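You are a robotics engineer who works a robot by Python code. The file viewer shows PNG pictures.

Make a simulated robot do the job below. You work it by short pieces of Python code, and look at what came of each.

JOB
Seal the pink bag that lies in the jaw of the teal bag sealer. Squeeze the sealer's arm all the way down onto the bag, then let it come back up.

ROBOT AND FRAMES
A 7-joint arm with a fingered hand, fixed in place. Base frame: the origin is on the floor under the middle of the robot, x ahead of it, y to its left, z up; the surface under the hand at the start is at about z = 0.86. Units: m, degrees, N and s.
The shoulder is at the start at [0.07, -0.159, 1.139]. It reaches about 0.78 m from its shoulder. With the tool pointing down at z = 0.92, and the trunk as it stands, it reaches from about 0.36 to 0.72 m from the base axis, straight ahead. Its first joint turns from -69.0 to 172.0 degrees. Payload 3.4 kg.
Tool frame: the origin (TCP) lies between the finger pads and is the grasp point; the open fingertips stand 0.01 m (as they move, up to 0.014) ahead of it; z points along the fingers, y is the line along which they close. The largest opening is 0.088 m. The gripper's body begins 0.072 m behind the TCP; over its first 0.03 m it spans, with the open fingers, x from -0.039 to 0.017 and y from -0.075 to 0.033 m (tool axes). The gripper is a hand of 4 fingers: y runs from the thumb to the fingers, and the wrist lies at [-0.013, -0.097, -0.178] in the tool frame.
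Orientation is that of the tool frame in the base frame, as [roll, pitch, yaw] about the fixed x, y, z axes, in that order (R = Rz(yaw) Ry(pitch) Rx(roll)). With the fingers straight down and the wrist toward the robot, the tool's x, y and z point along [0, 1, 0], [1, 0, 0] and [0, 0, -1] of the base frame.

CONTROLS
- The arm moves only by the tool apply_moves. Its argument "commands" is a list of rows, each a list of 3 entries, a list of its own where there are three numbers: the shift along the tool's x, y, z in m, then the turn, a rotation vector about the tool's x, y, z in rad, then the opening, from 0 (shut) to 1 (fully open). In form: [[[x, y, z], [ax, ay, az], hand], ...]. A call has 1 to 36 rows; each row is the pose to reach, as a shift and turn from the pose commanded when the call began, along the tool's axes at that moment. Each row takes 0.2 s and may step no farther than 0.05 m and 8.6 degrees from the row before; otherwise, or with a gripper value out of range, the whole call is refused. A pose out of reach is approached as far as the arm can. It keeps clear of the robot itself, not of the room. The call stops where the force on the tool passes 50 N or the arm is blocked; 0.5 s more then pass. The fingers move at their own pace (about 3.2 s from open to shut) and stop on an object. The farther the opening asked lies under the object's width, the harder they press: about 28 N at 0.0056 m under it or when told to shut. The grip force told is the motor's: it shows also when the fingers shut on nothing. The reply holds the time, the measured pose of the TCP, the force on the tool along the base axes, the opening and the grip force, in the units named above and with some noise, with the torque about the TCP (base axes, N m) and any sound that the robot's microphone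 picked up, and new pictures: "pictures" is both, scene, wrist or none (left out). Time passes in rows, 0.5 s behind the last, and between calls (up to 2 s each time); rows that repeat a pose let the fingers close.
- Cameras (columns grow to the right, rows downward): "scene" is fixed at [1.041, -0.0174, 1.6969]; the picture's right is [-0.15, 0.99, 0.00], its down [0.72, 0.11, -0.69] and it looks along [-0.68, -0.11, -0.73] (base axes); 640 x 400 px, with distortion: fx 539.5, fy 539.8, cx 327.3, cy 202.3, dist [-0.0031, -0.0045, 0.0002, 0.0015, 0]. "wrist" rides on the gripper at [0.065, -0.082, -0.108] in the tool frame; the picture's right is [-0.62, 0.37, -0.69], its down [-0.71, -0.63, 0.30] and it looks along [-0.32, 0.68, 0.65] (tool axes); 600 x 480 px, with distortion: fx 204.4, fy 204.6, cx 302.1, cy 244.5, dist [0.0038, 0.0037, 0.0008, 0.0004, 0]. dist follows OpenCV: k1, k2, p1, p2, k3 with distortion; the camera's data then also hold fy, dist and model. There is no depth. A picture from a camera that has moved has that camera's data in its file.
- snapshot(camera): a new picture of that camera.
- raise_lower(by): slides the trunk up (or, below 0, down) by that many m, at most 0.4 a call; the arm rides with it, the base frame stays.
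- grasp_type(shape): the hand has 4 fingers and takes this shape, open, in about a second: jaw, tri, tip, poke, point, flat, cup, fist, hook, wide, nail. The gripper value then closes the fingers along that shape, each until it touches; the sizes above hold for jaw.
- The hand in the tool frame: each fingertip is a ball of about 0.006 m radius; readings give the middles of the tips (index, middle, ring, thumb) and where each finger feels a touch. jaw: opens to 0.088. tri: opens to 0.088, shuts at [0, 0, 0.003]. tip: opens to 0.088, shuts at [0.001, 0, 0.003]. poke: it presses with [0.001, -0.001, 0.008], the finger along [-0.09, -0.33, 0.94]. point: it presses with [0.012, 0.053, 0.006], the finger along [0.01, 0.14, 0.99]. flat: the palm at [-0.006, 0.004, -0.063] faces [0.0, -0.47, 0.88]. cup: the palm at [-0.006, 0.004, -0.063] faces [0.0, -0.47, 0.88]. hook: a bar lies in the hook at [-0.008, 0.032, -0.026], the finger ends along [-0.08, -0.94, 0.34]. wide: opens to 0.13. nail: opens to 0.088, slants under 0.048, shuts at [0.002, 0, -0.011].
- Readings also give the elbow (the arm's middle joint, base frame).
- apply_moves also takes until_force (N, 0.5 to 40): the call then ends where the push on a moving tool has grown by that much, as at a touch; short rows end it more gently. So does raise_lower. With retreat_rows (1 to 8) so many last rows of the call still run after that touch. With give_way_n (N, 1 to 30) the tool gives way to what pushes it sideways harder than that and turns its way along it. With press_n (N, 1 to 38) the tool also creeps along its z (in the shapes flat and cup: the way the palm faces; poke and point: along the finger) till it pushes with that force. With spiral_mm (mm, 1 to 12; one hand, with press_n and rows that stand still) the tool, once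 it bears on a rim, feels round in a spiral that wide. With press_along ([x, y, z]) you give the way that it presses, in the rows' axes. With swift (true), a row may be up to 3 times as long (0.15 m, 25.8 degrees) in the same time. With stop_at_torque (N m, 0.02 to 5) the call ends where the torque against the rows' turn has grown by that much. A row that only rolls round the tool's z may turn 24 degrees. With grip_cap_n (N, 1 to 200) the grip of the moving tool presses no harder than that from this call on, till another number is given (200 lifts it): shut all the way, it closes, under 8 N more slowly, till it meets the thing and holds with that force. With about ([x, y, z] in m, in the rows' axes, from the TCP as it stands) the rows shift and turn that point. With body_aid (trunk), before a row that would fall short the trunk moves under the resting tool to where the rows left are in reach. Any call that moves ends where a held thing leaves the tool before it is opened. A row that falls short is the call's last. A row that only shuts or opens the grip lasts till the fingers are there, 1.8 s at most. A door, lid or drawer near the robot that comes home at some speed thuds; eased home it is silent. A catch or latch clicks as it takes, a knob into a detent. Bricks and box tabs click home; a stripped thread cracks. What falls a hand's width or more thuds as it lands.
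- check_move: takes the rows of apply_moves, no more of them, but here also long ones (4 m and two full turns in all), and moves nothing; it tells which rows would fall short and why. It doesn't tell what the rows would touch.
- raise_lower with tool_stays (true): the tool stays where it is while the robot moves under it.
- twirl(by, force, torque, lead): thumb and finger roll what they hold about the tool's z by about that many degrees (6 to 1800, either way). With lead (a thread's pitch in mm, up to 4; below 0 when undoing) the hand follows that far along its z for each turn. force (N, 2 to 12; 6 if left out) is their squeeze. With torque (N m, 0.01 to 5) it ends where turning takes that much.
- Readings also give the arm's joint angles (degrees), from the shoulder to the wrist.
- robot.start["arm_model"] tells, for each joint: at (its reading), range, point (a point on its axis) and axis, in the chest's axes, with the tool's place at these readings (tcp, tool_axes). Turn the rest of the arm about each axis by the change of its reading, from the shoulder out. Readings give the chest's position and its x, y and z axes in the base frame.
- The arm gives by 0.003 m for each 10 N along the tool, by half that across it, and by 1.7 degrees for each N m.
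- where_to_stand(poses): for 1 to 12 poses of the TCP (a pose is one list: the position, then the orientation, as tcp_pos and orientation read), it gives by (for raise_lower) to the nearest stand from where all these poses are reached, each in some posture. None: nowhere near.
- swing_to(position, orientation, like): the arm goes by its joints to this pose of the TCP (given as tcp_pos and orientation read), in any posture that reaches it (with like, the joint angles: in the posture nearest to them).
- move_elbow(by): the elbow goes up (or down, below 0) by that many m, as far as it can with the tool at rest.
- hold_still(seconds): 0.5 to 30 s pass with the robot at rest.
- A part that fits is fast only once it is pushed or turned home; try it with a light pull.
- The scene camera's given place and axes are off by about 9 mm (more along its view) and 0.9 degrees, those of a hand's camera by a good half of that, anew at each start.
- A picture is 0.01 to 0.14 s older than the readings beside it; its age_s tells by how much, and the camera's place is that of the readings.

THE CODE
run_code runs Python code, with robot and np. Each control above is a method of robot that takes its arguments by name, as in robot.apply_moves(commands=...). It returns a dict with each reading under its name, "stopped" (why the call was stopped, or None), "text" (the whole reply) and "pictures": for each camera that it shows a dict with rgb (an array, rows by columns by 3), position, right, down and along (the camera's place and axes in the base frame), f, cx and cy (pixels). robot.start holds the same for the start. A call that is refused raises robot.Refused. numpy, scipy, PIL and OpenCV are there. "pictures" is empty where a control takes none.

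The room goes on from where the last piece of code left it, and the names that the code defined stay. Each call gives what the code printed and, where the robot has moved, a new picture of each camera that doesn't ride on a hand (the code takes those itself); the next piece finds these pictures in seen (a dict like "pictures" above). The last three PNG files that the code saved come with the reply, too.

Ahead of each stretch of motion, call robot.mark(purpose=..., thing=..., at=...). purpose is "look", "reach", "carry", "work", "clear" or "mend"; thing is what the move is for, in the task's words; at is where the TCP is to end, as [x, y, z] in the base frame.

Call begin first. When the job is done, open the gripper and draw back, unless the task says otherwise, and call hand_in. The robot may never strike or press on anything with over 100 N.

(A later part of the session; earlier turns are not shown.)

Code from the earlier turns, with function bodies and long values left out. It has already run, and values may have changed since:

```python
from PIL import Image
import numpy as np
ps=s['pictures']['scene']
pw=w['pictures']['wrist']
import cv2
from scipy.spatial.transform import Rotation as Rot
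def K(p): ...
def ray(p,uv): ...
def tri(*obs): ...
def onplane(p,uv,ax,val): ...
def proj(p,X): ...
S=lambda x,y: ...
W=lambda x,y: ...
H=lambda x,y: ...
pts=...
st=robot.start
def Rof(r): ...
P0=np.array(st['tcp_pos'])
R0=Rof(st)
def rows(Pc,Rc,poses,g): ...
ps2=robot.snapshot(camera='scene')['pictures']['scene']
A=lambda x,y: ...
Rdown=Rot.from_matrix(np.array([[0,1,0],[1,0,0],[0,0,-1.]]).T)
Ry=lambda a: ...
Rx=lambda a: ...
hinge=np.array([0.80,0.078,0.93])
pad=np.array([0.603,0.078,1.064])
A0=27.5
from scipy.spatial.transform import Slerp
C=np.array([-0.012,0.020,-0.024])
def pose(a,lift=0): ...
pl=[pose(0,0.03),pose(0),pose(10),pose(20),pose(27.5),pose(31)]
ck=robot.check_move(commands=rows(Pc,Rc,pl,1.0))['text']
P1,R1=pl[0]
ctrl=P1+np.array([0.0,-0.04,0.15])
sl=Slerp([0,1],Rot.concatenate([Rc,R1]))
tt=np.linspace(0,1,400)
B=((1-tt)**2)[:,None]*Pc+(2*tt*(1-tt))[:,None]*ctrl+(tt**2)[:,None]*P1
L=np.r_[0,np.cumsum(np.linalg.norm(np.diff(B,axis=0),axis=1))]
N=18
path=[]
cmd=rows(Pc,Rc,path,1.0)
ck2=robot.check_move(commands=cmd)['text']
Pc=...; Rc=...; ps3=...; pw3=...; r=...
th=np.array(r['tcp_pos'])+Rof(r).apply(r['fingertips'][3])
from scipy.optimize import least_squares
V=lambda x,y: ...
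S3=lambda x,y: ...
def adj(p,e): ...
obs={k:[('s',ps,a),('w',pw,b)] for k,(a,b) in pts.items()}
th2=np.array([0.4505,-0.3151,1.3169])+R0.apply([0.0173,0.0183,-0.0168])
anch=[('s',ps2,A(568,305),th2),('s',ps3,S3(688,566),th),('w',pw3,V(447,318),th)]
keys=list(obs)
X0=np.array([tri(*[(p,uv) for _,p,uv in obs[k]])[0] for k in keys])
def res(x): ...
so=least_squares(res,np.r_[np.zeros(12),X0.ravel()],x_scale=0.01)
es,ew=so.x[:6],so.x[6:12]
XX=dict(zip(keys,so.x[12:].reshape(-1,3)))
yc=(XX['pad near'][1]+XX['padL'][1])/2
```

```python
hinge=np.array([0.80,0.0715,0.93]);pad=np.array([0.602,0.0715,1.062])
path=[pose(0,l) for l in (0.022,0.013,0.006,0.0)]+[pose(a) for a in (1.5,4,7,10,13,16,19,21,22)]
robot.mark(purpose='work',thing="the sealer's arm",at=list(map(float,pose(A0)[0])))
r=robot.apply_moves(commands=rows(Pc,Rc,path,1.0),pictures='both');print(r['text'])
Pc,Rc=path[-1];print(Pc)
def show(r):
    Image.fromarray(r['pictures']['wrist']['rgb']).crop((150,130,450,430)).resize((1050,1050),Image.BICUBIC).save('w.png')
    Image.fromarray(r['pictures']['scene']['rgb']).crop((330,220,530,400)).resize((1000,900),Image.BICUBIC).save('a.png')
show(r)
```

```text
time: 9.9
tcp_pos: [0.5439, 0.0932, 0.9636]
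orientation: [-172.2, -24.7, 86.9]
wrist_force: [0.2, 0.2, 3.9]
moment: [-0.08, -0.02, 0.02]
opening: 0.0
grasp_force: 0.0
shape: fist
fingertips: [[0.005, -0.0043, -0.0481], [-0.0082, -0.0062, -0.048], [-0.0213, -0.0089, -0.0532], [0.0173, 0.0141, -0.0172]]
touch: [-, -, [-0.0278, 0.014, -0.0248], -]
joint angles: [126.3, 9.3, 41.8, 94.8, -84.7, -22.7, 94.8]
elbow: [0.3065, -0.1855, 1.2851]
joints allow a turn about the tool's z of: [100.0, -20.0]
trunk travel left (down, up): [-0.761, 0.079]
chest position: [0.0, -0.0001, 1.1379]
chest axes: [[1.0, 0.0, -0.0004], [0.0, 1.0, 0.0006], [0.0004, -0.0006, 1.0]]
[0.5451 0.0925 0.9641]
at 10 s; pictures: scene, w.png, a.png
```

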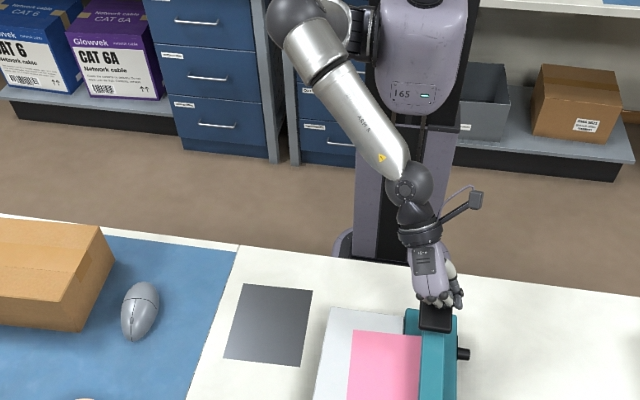

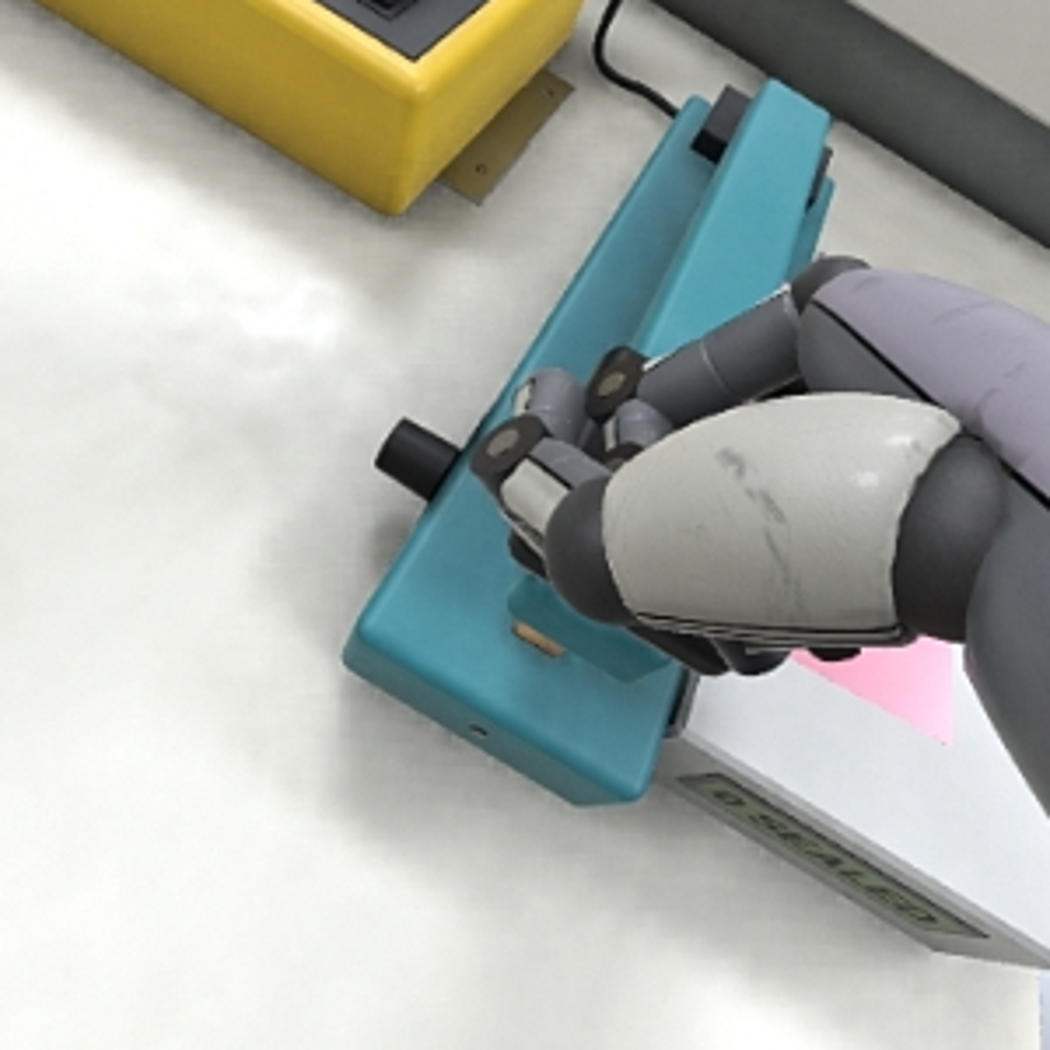

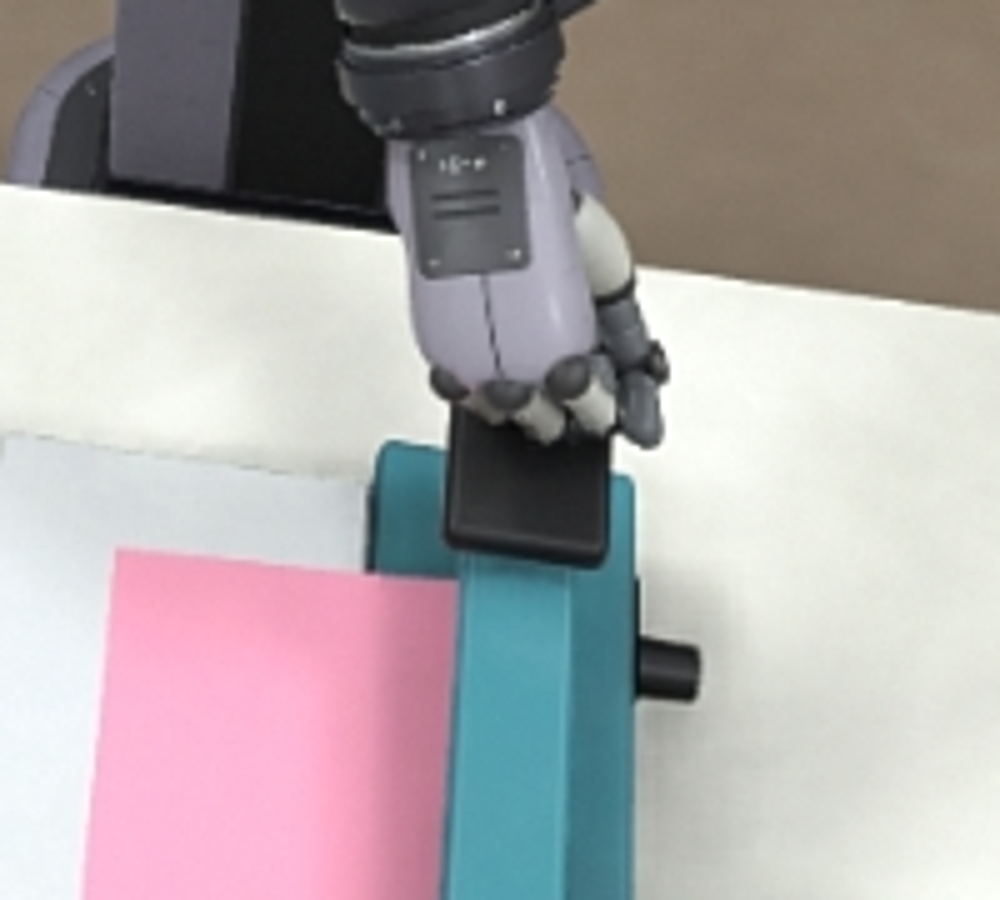

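```python
path=[(p+np.array([0.001*min(i+1,3),0.001*min(i+1,3),0]),R) for i,(p,R) in enumerate([pose(a) for a in (23,24,25,26,26.7,27.4,28,28.6,29.2,29.8,30.4,31,31.5,32)])]
r=robot.apply_moves(commands=rows(Pc,Rc,path,1.0),until_force=18,pictures='both');print(r['text'])
show(r)
```

```text
time: 12.4
tcp_pos: [0.544, 0.0944, 0.9452]
orientation: [-175.5, -23.8, 88.2]
wrist_force: [-1.9, -1.6, 5.9]
moment: [-0.19, -0.1, -0.06]
opening: 0.0
grasp_force: 0.1
shape: fist
fingertips: [[0.005, -0.0043, -0.0481], [-0.0082, -0.0062, -0.048], [-0.0213, -0.0089, -0.0532], [0.0173, 0.0141, -0.0172]]
touch: [-, -, [-0.0268, 0.0149, -0.025], -]
joint angles: [127.1, 4.5, 36.9, 95.7, -97.4, -18.3, 110.1]
elbow: [0.3073, -0.168, 1.2886]
joints allow a turn about the tool's z of: [100.0, -130.0]
trunk travel left (down, up): [-0.761, 0.079]
chest position: [-0.0007, -0.0002, 1.1375]
chest axes: [[1.0, 0.0001, 0.0003], [-0.0001, 1.0, 0.0008], [-0.0003, -0.0008, 1.0]]
heard: thud
stopped in row 10: the force on the tool changed by as much as was asked; the commanded pose now lies on the row's line, as far along as the tool got
at 12 s; pictures: scene, w.png, a.png
```

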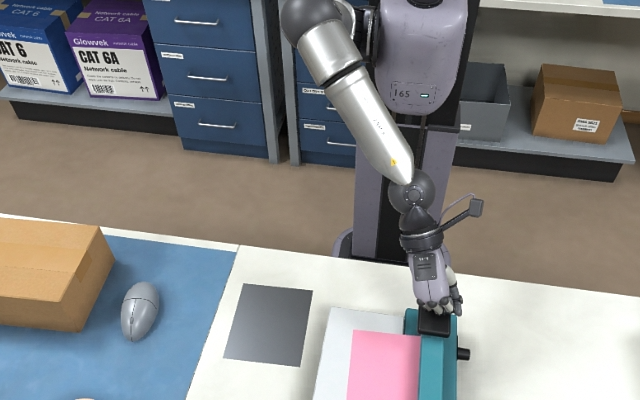

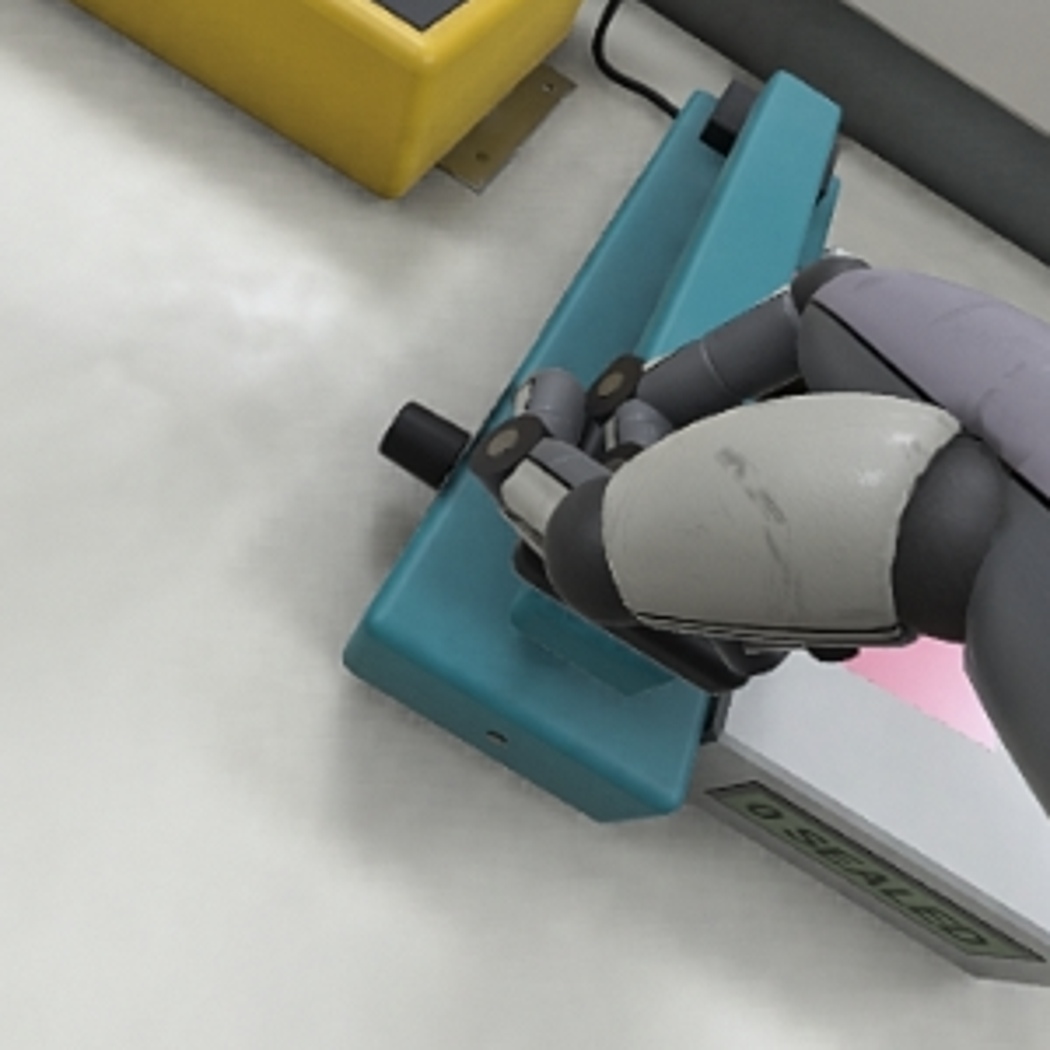

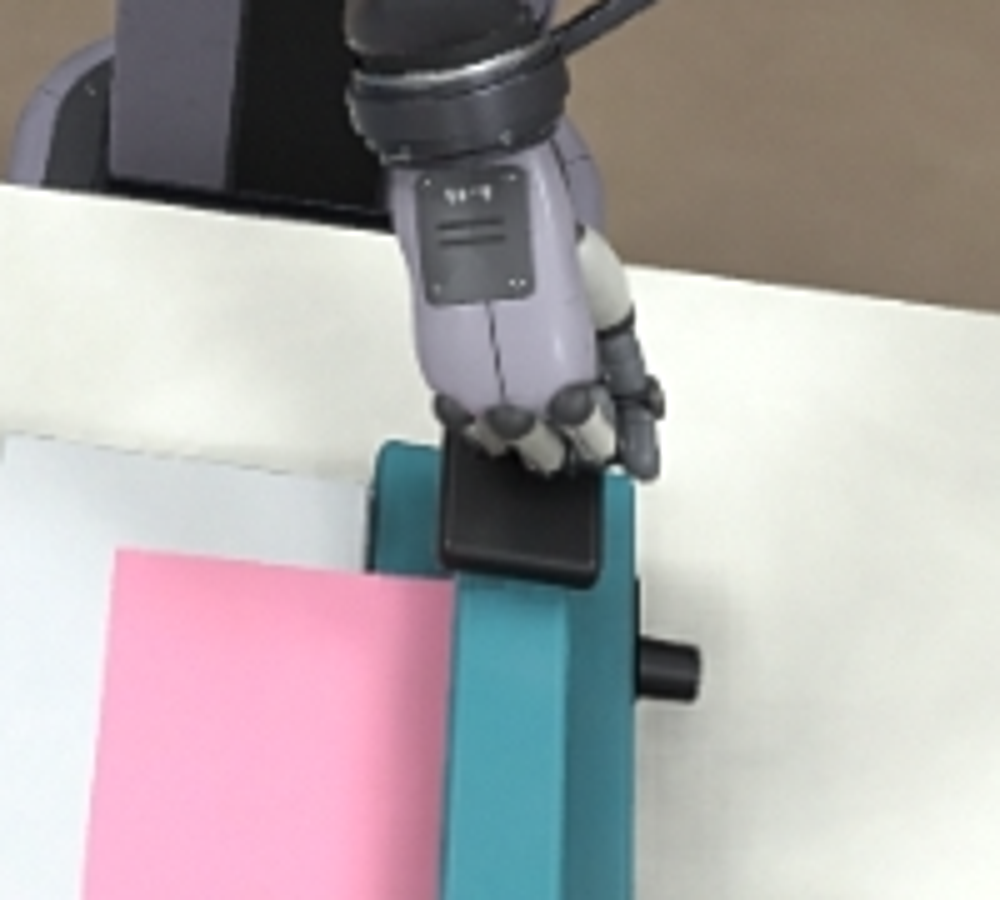

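```python
Rc=pose(A0)[1]
dn=list(map(float,Rc.inv().apply([0,0,-1])))
r=robot.apply_moves(commands=[[[0,0,0],[0,0,0],1.0]]*13,press_n=20,press_along=dn,pictures='both');print(r['text'])
show(r)
```

```text
time: 15.3
tcp_pos: [0.5442, 0.0946, 0.945]
orientation: [-175.6, -23.9, 88.2]
wrist_force: [-0.8, -2.1, 20.2]
mean force: [1.07, -0.88, 18.1]
moment: [-0.71, -0.32, 0.0]
opening: 0.0
grasp_force: 0.0
shape: fist
fingertips: [[0.005, -0.0043, -0.0481], [-0.0082, -0.0062, -0.048], [-0.0213, -0.0089, -0.0532], [0.0173, 0.0141, -0.0172]]
touch: [-, -, [-0.0268, 0.0145, -0.0251], -]
joint angles: [126.8, 4.1, 36.6, 95.2, -97.4, -18.2, 110.3]
elbow: [0.3075, -0.1639, 1.2884]
joints allow a turn about the tool's z of: [100.0, -120.0]
trunk travel left (down, up): [-0.761, 0.079]
chest position: [-0.0029, -0.001, 1.1385]
chest axes: [[1.0, -0.0001, 0.002], [0.0001, 1.0, 0.0011], [-0.002, -0.0011, 1.0]]
at 15 s; pictures: scene, w.png, a.png
```

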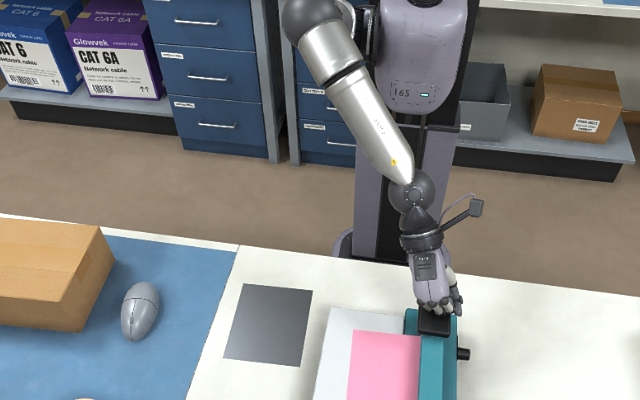

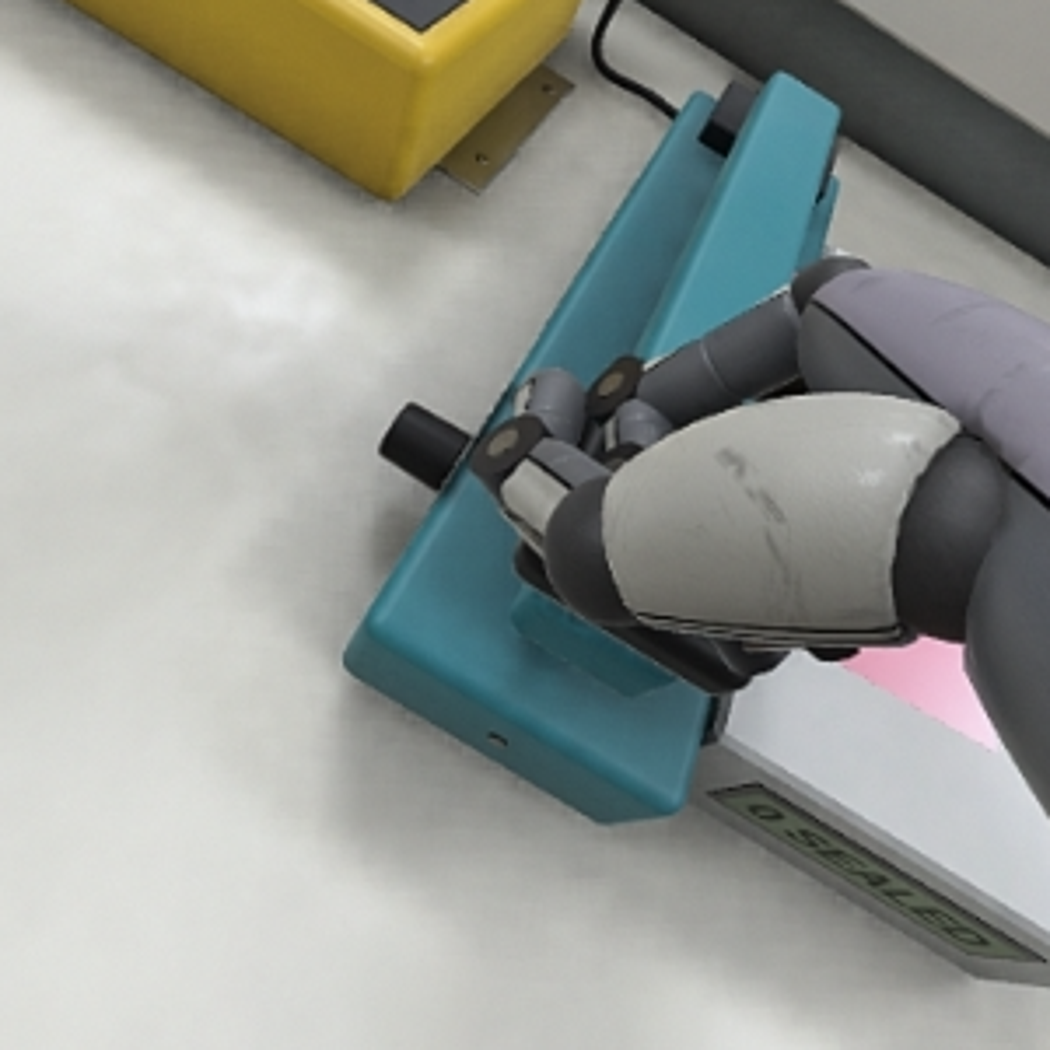

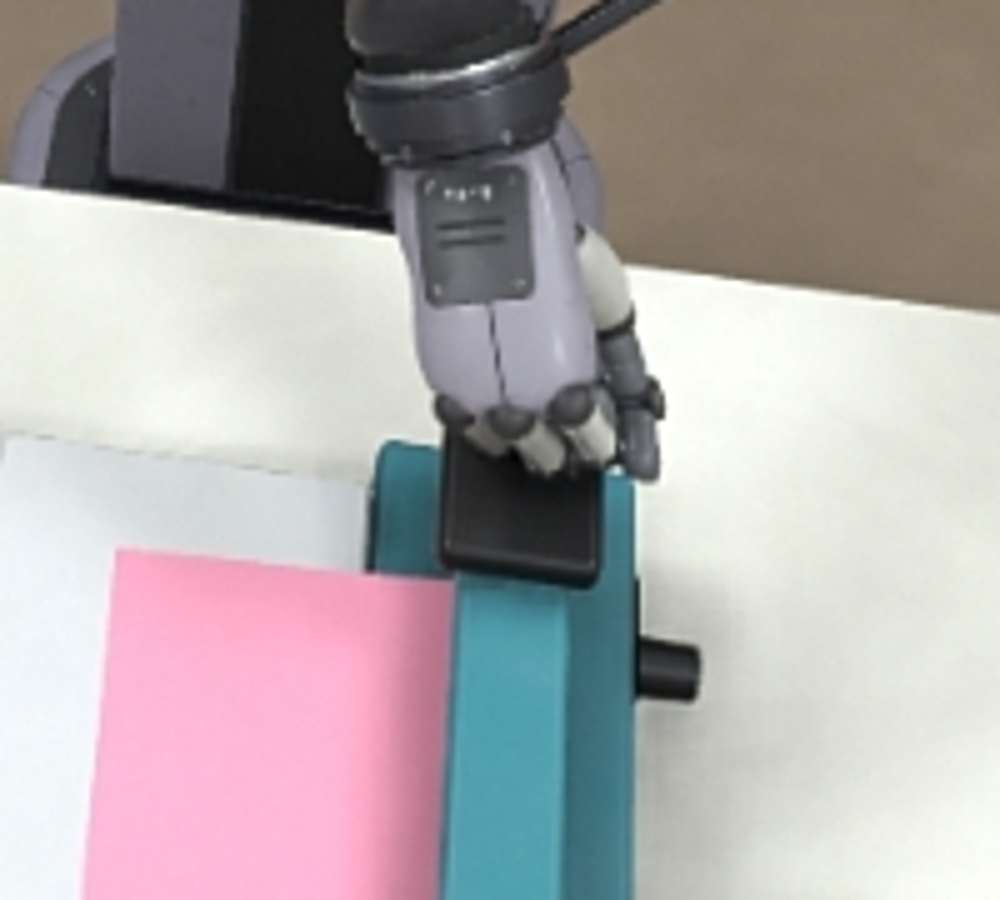

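```python
Pc=np.array([0.545,0.095,0.940]);Rc=pose(A0)[1]
o=np.array([0.002,0.0025,0])
path=[(p+o,R) for p,R in [pose(a) for a in (26.3,24.5,22,19,16,13,10,7,4,1.5,-0.5)]+[pose(-0.5,l) for l in (0.008,0.02)]]
robot.mark(purpose='work',thing="the sealer's arm",at=list(map(float,path[-1][0])))
Pa,Ra=path[-1];Pe=np.array([0.46,0.03,1.10]);Re=Ry(3)*Rx(22)*Rdown
c1=Pa+np.array([0.012,0,0.06]);c2=np.array([0.53,0.065,1.135]);sl=Slerp([0,1],Rot.concatenate([Ra,Re]))
for t in (0.1,0.22,0.36,0.5,0.64,0.77,0.88,0.96,1.0):
    path.append(((1-t)**3*Pa+3*t*(1-t)**2*c1+3*t*t*(1-t)*c2+t**3*Pe,sl(t)))
cmd=rows(Pc,Rc,path,1.0);ck=robot.check_move(commands=cmd)['text'];print(ck)
if ck.startswith('every'):
    robot.mark(purpose='clear',thing="the sealer's arm",at=list(map(float,Pe)))
    r=robot.apply_moves(commands=cmd,pictures='both');print(r['text']);Pc,Rc=path[-1]
    show(r)
```

```text
every row is in reach
fingertips at the last pose, as now bent (base frame): [[0.459, 0.019, 1.141], [0.456, 0.007, 1.137], [0.454, -0.007, 1.137], [0.476, 0.041, 1.116]]
time: 21.0
tcp_pos: [0.4607, 0.033, 1.0963]
orientation: [-176.8, -22.2, 88.7]
wrist_force: [0.0, -0.6, 0.2]
moment: [-0.01, -0.03, -0.03]
opening: 0.0
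grasp_force: 0.0
shape: fist
fingertips: [[0.005, -0.0043, -0.0481], [-0.0082, -0.0062, -0.048], [-0.0213, -0.0089, -0.0532], [0.0173, 0.0141, -0.0172]]
joint angles: [150.5, 28.6, 47.8, 117.6, -77.1, -37.5, 88.4]
elbow: [0.2134, -0.2757, 1.352]
joints allow a turn about the tool's z of: [160.0, -220.0]
trunk travel left (down, up): [-0.761, 0.079]
chest position: [0.0001, -0.0011, 1.1383]
chest axes: [[1.0, 0.0, -0.0005], [0.0, 1.0, 0.0009], [0.0005, -0.0009, 1.0]]
at 21 s; pictures: scene, w.png, a.png
```

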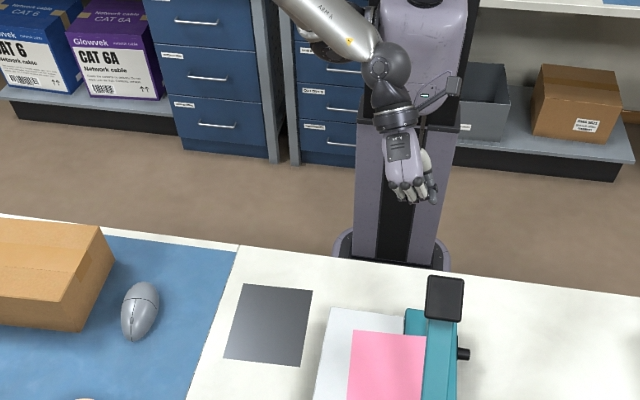

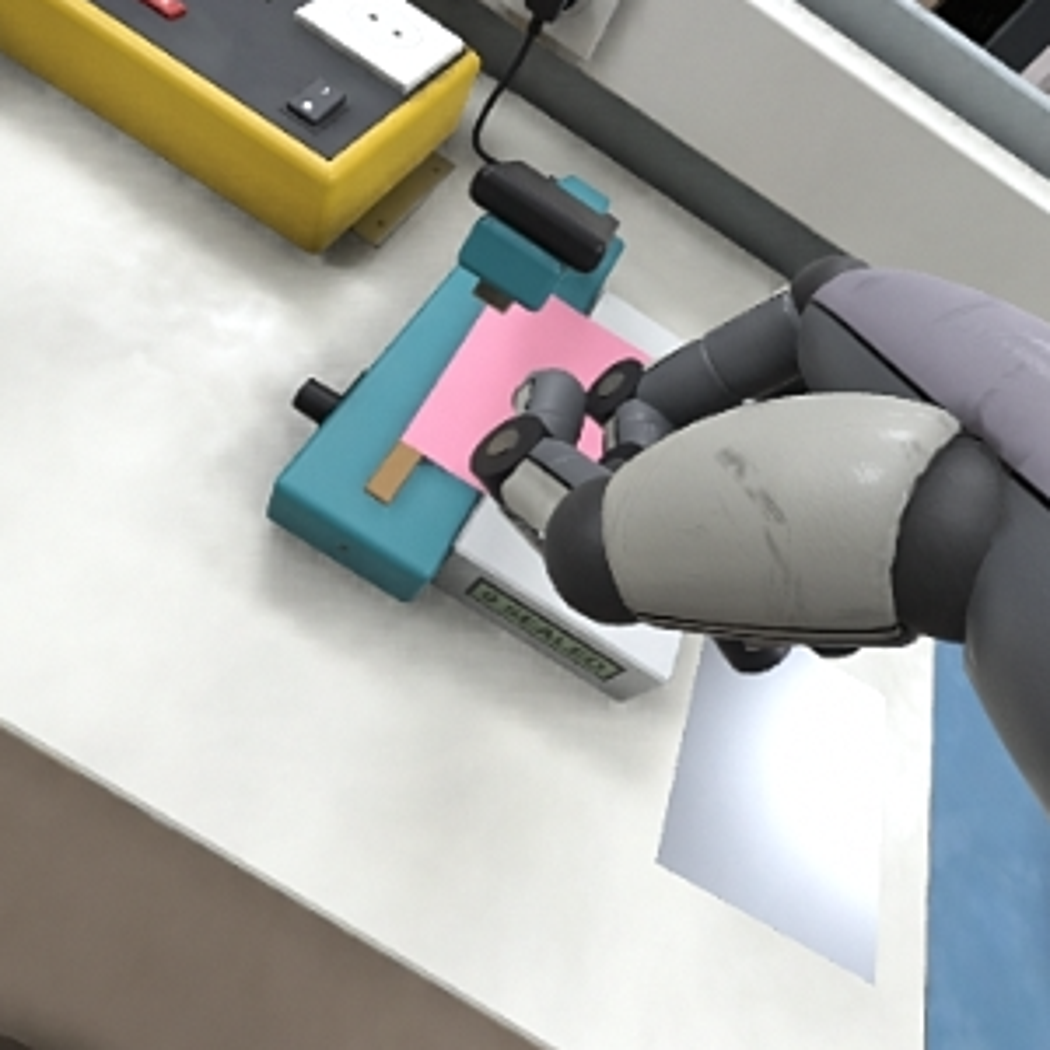

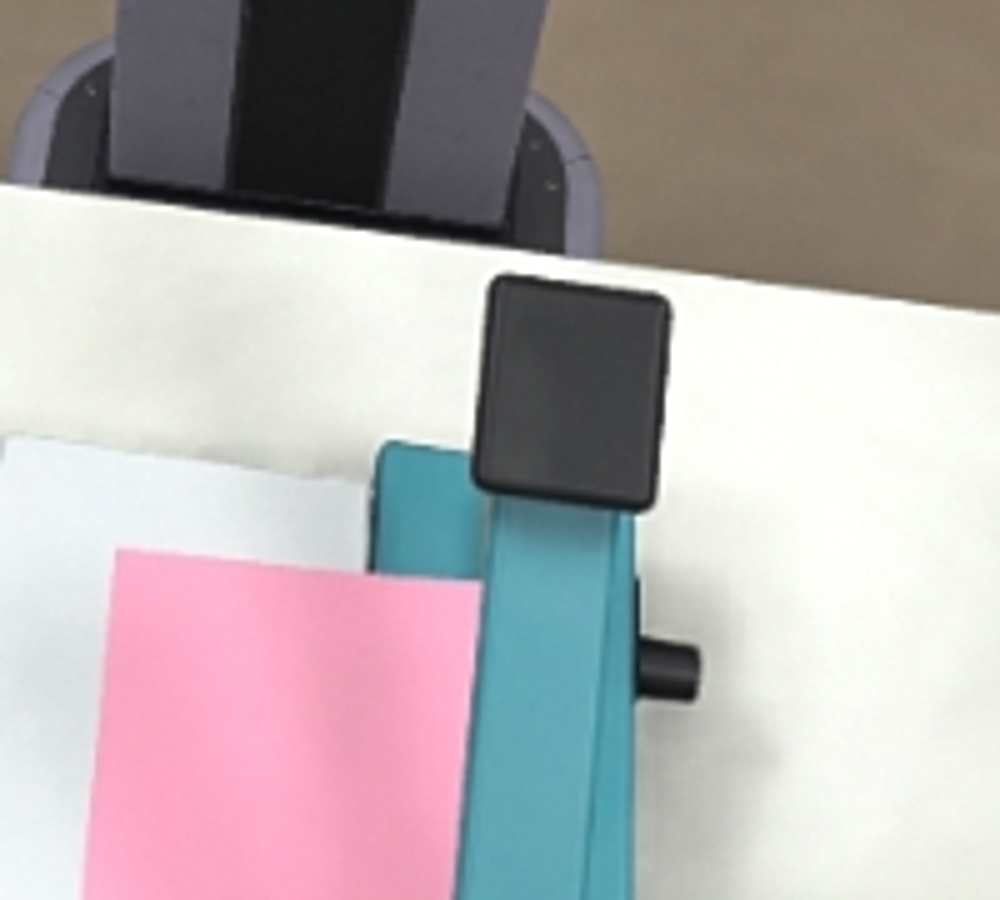

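```python
ims=[robot.snapshot(camera='wrist')['pictures']['wrist'] for _ in range(6)]
pw5=ims[-1];av=np.mean([p['rgb'].astype(float) for p in ims],axis=0).astype(np.uint8)
def rect(p,img,x0=0.545):
    q=adj(p,ew);ys=np.linspace(0.13,-0.11,1200);zs=np.linspace(0.94,0.83,550)
    Y,Z=np.meshgrid(ys,zs);uv=proj(q,np.c_[np.full(Y.size,x0),Y.ravel(),Z.ravel()]).reshape(550,1200,2).astype(np.float32)
    return cv2.remap(img,uv[...,0],uv[...,1],cv2.INTER_CUBIC)
Image.fromarray(rect(pw5,av)).save('a.png')
Image.fromarray(av).crop((215,165,365,340)).resize((1050,1225),Image.BICUBIC).save('w.png')
Image.fromarray(av).resize((1200,960),Image.BICUBIC).save('s.png')
```

```text
at 21 s; pictures: a.png, w.png, s.png
```

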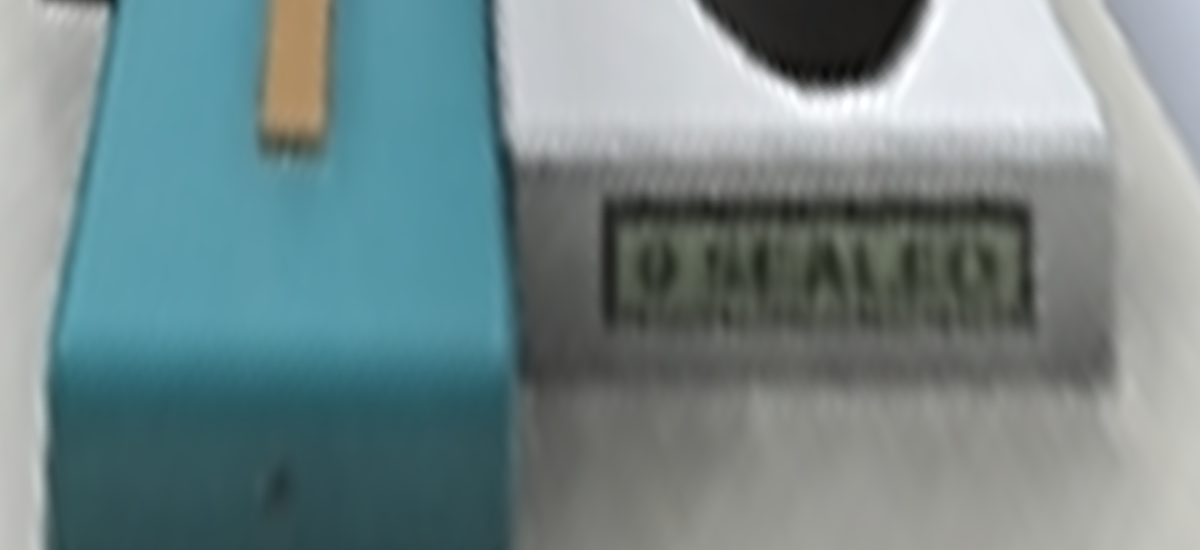

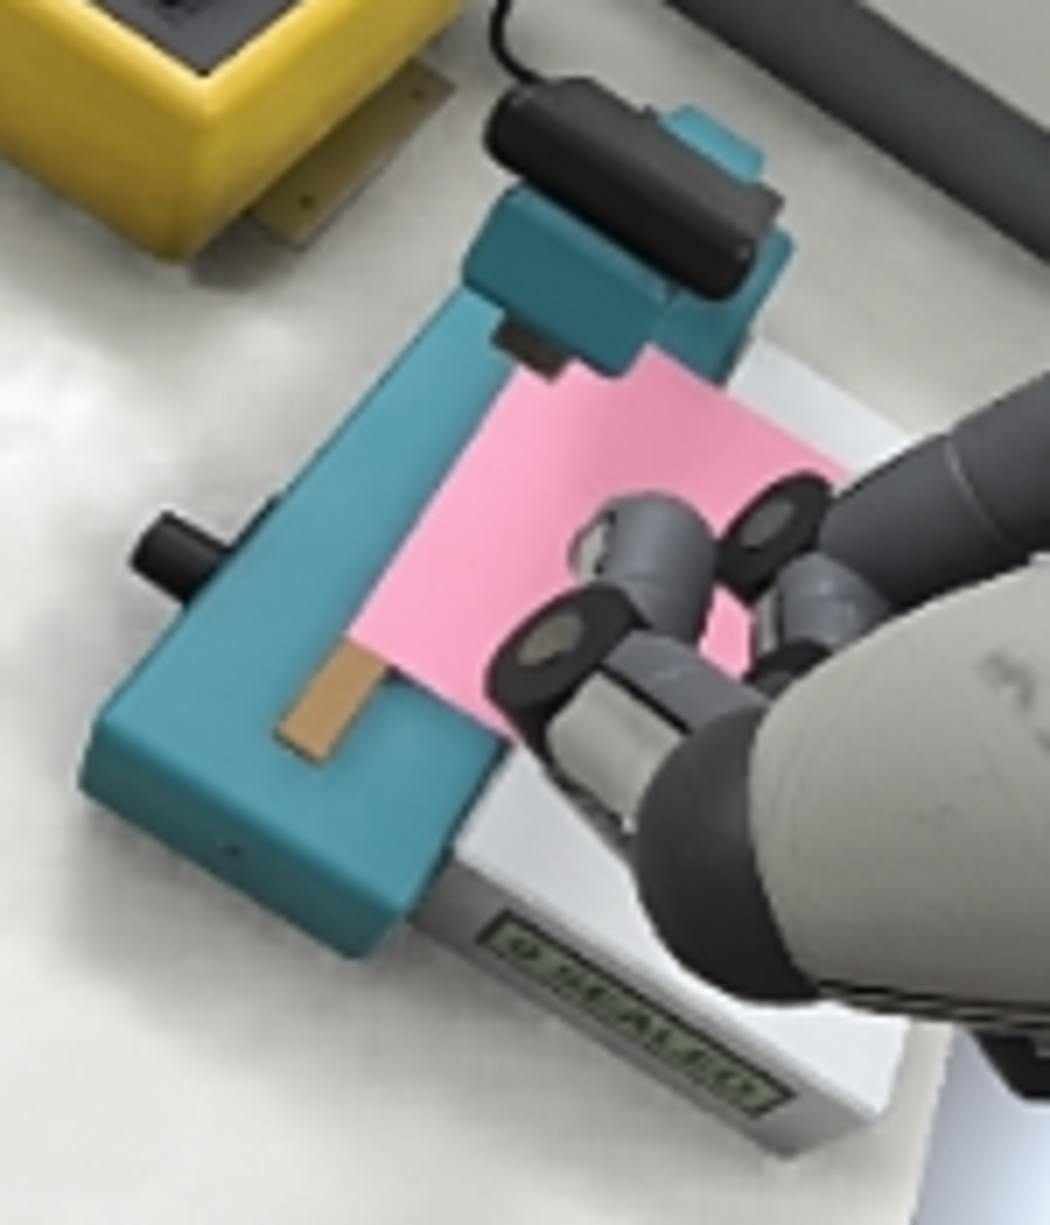

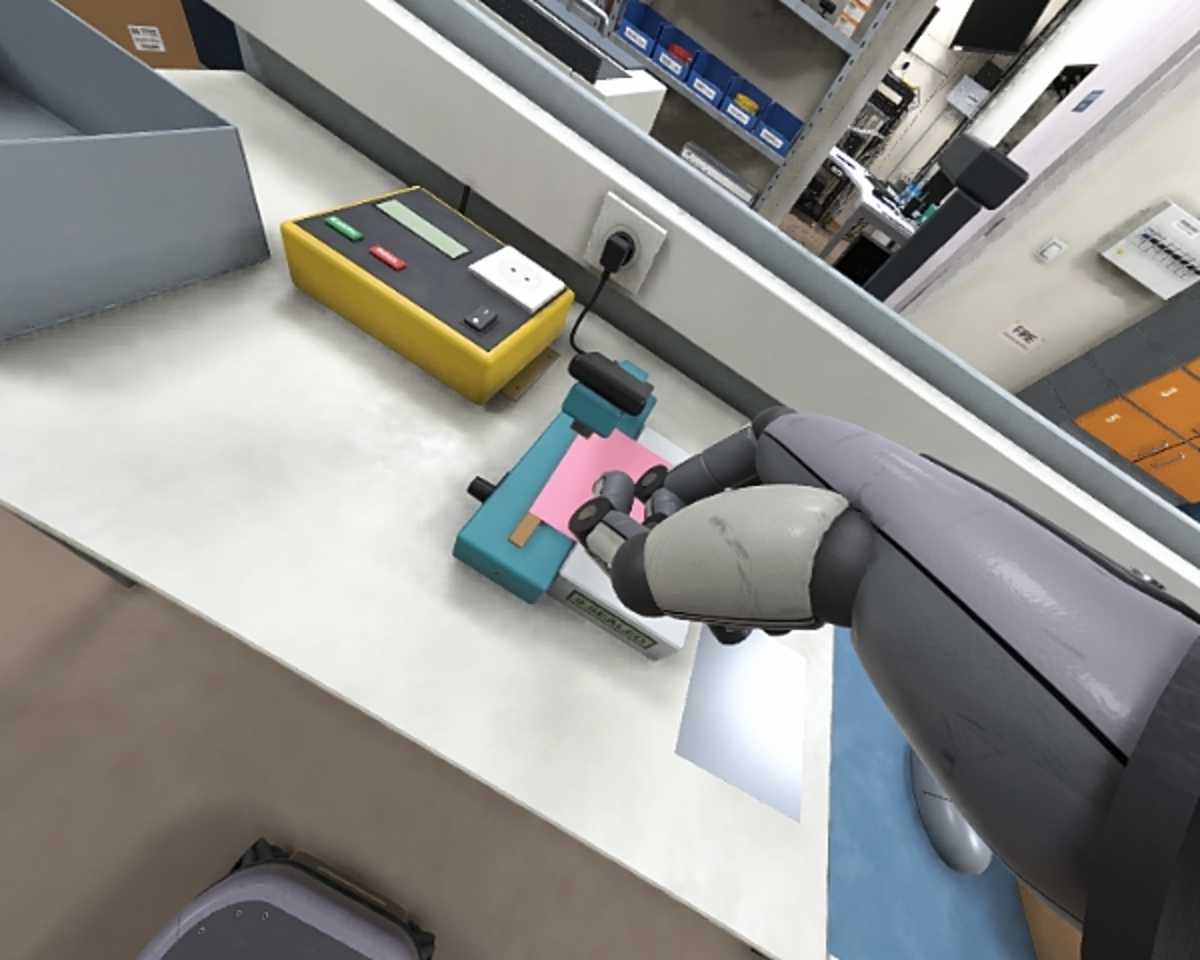

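```python
Pc=np.array(r['tcp_pos']);Rc=Rof(r)
o=np.array([0.0,0.008,0])
Pa,Ra=pose(0,0.012);Pa=Pa+o
c1=np.array([0.53,0.065,1.135]);c2=Pa+np.array([0.012,0,0.06]);sl=Slerp([0,1],Rot.concatenate([Rc,Ra]))
path=[((1-t)**3*Pc+3*t*(1-t)**2*c1+3*t*t*(1-t)*c2+t**3*Pa,sl(t)) for t in (0.04,0.13,0.26,0.42,0.6,0.76,0.9,1.0)]
path+=[(p+o,R) for p,R in [pose(0,0.003)]+[pose(a) for a in (1,3.5,6.5,10,13.5,17,20,22.5,24.3,25.5,26.3,26.8)]]
cmd=rows(Pc,Rc,path,1.0);ck=robot.check_move(commands=cmd)['text'];print(ck,path[-1][0])
if ck.startswith('every'):
    robot.mark(purpose='work',thing="the sealer's arm",at=list(map(float,path[-1][0])))
    r=robot.apply_moves(commands=cmd);print(r['text']);Pc,Rc=path[-1]
    if not r['stopped'] and r['wrist_force'][2]>2:
        dn=list(map(float,Rc.inv().apply([0,0,-1])))
        r=robot.apply_moves(commands=[[[0,0,0],[0,0,0],1.0]]*8,press_n=33,press_along=dn,pictures='both');print(r['text'])
        show(r)
```

```text
every row is in reach
fingertips at the last pose, as now bent (base frame): [[0.542, 0.083, 0.988], [0.539, 0.071, 0.982], [0.537, 0.057, 0.982], [0.558, 0.107, 0.963]] [0.5423 0.1005 0.9438]
time: 25.7
tcp_pos: [0.5411, 0.0995, 0.9462]
orientation: [-174.3, -24.2, 88.0]
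wrist_force: [0.6, 2.2, 9.1]
moment: [-0.33, -0.12, 0.03]
opening: 0.0
grasp_force: 0.0
shape: fist
fingertips: [[0.005, -0.0043, -0.0481], [-0.0082, -0.0062, -0.048], [-0.0213, -0.0089, -0.0532], [0.0173, 0.0141, -0.0172]]
touch: [-, -, [-0.027, 0.0149, -0.0246], -]
joint angles: [128.9, 1.8, 34.3, 95.5, -91.4, -15.0, 107.4]
elbow: [0.3022, -0.1527, 1.2975]
joints allow a turn about the tool's z of: [100.0, -130.0]
trunk travel left (down, up): [-0.761, 0.079]
chest position: [-0.0013, -0.0005, 1.1388]
chest axes: [[1.0, 0.0001, 0.0002], [-0.0001, 1.0, 0.0003], [-0.0002, -0.0003, 1.0]]
heard: thud
time: 27.5
tcp_pos: [0.543, 0.0973, 0.9443]
orientation: [-176.0, -23.1, 88.7]
wrist_force: [4.9, 3.4, 32.8]
mean force: [4.21, 2.42, 27.17]
moment: [-1.2, -0.45, 0.22]
opening: 0.0
grasp_force: 0.1
shape: fist
fingertips: [[0.005, -0.0043, -0.0481], [-0.0082, -0.0062, -0.048], [-0.0213, -0.0089, -0.0532], [0.0173, 0.0141, -0.0172]]
touch: [-, -, [-0.0256, 0.0139, -0.0249], -]
joint angles: [129.4, -0.1, 32.9, 95.4, -96.4, -14.5, 113.1]
elbow: [0.3012, -0.1426, 1.2957]
joints allow a turn about the tool's z of: [100.0, -120.0]
trunk travel left (down, up): [-0.761, 0.079]
chest position: [-0.003, -0.0016, 1.1385]
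chest axes: [[1.0, 0.0001, 0.0029], [-0.0001, 1.0, 0.0003], [-0.0029, -0.0003, 1.0]]
at 28 s; pictures: scene, w.png, a.png
```

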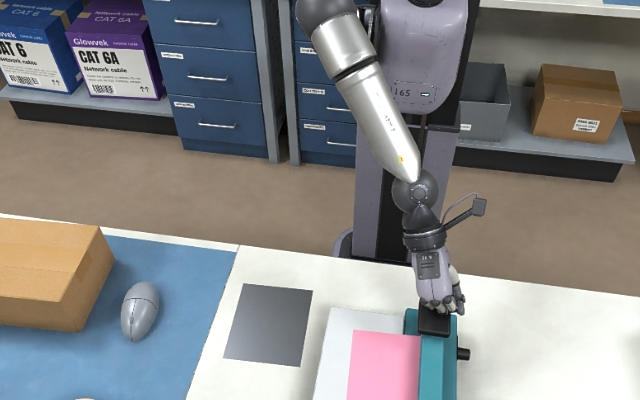

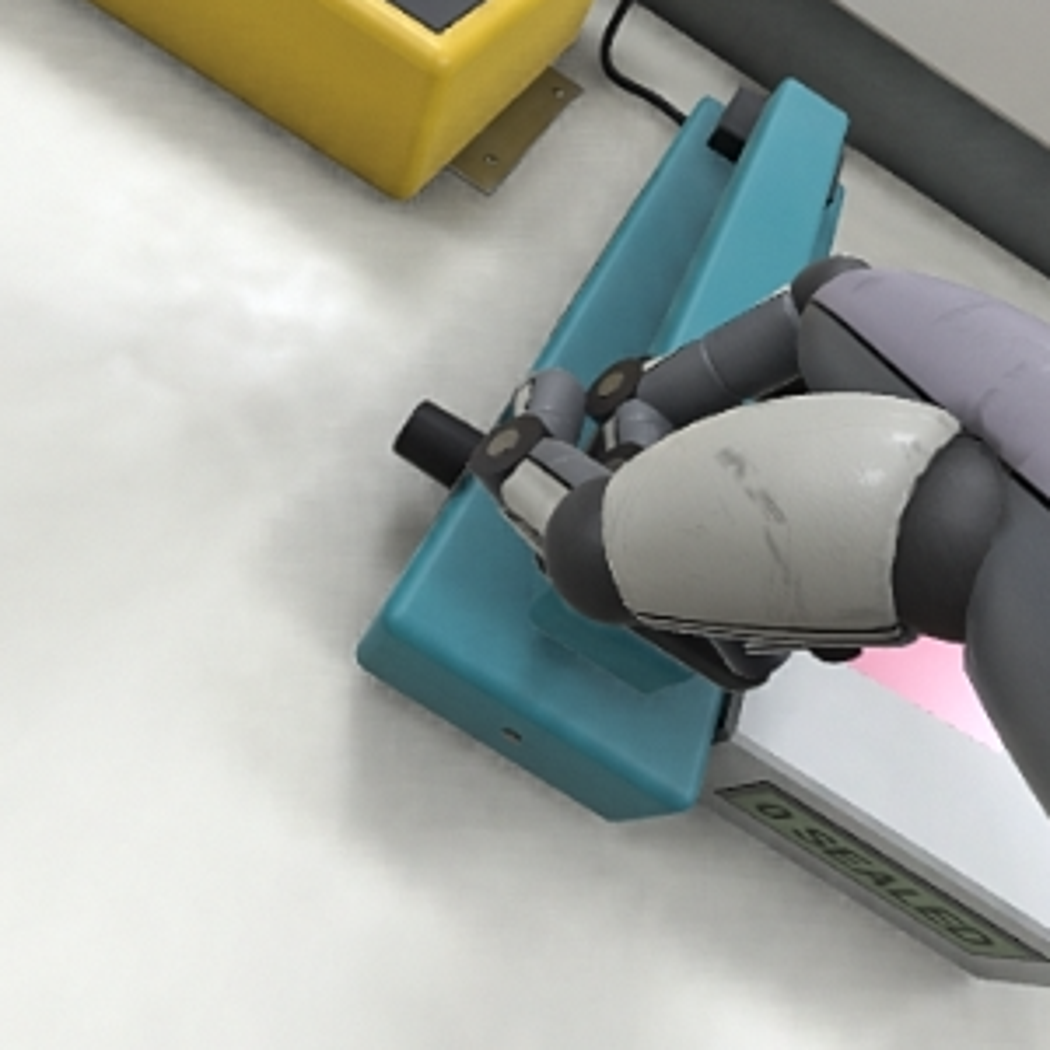

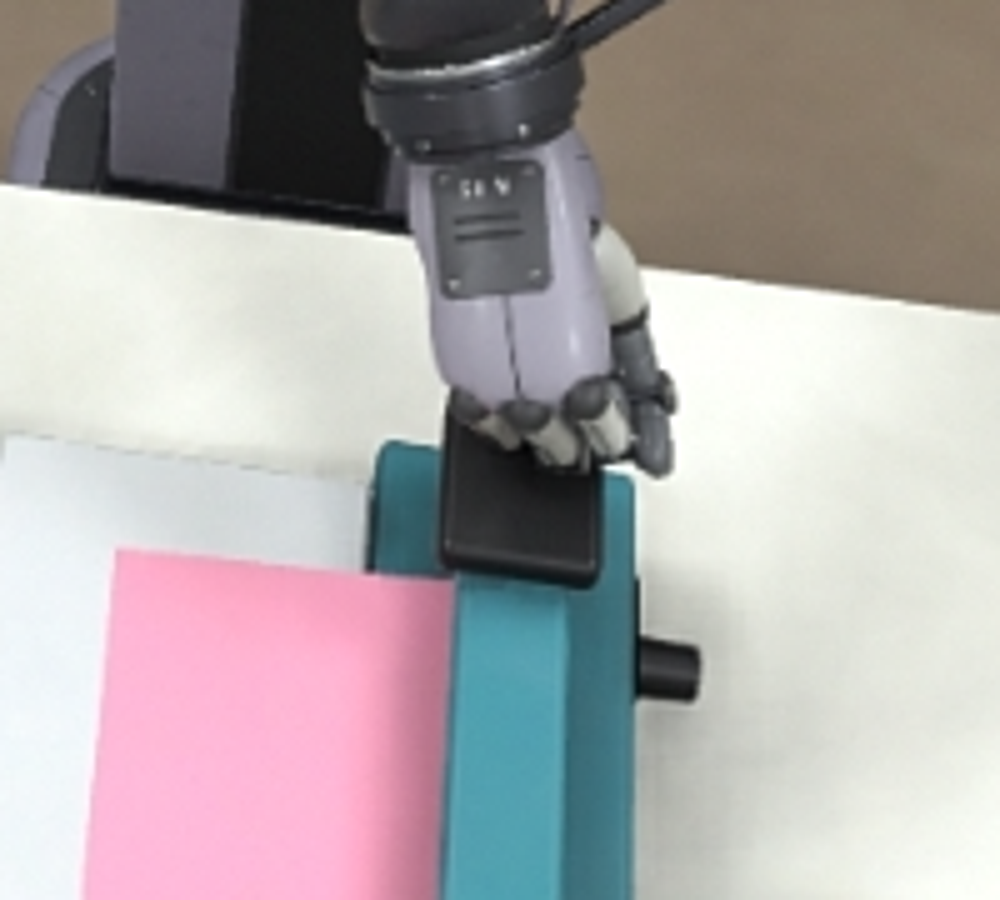

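```python
ims=[robot.snapshot(camera='wrist')['pictures']['wrist'] for _ in range(6)]
pw6=ims[-1];av6=np.mean([p['rgb'].astype(float) for p in ims],axis=0)
ss=[robot.snapshot(camera='scene')['pictures']['scene'] for _ in range(4)];ps6=ss[-1];as6=np.mean([p['rgb'].astype(float) for p in ss],axis=0)
g=lambda a:(255*np.clip(a/170,0,1)**0.9).astype(np.uint8)
Image.fromarray(g(av6)).crop((270,270,390,380)).resize((1200,1100),Image.BICUBIC).save('w.png')
Image.fromarray(g(av6)).crop((300,140,410,250)).resize((1100,1100),Image.BICUBIC).save('s.png')
Image.fromarray(as6.astype(np.uint8)).crop((385,290,485,400)).resize((1000,1100),Image.BICUBIC).save('a.png')
```

```text
at 28 s; pictures: w.png, s.png, a.png
```

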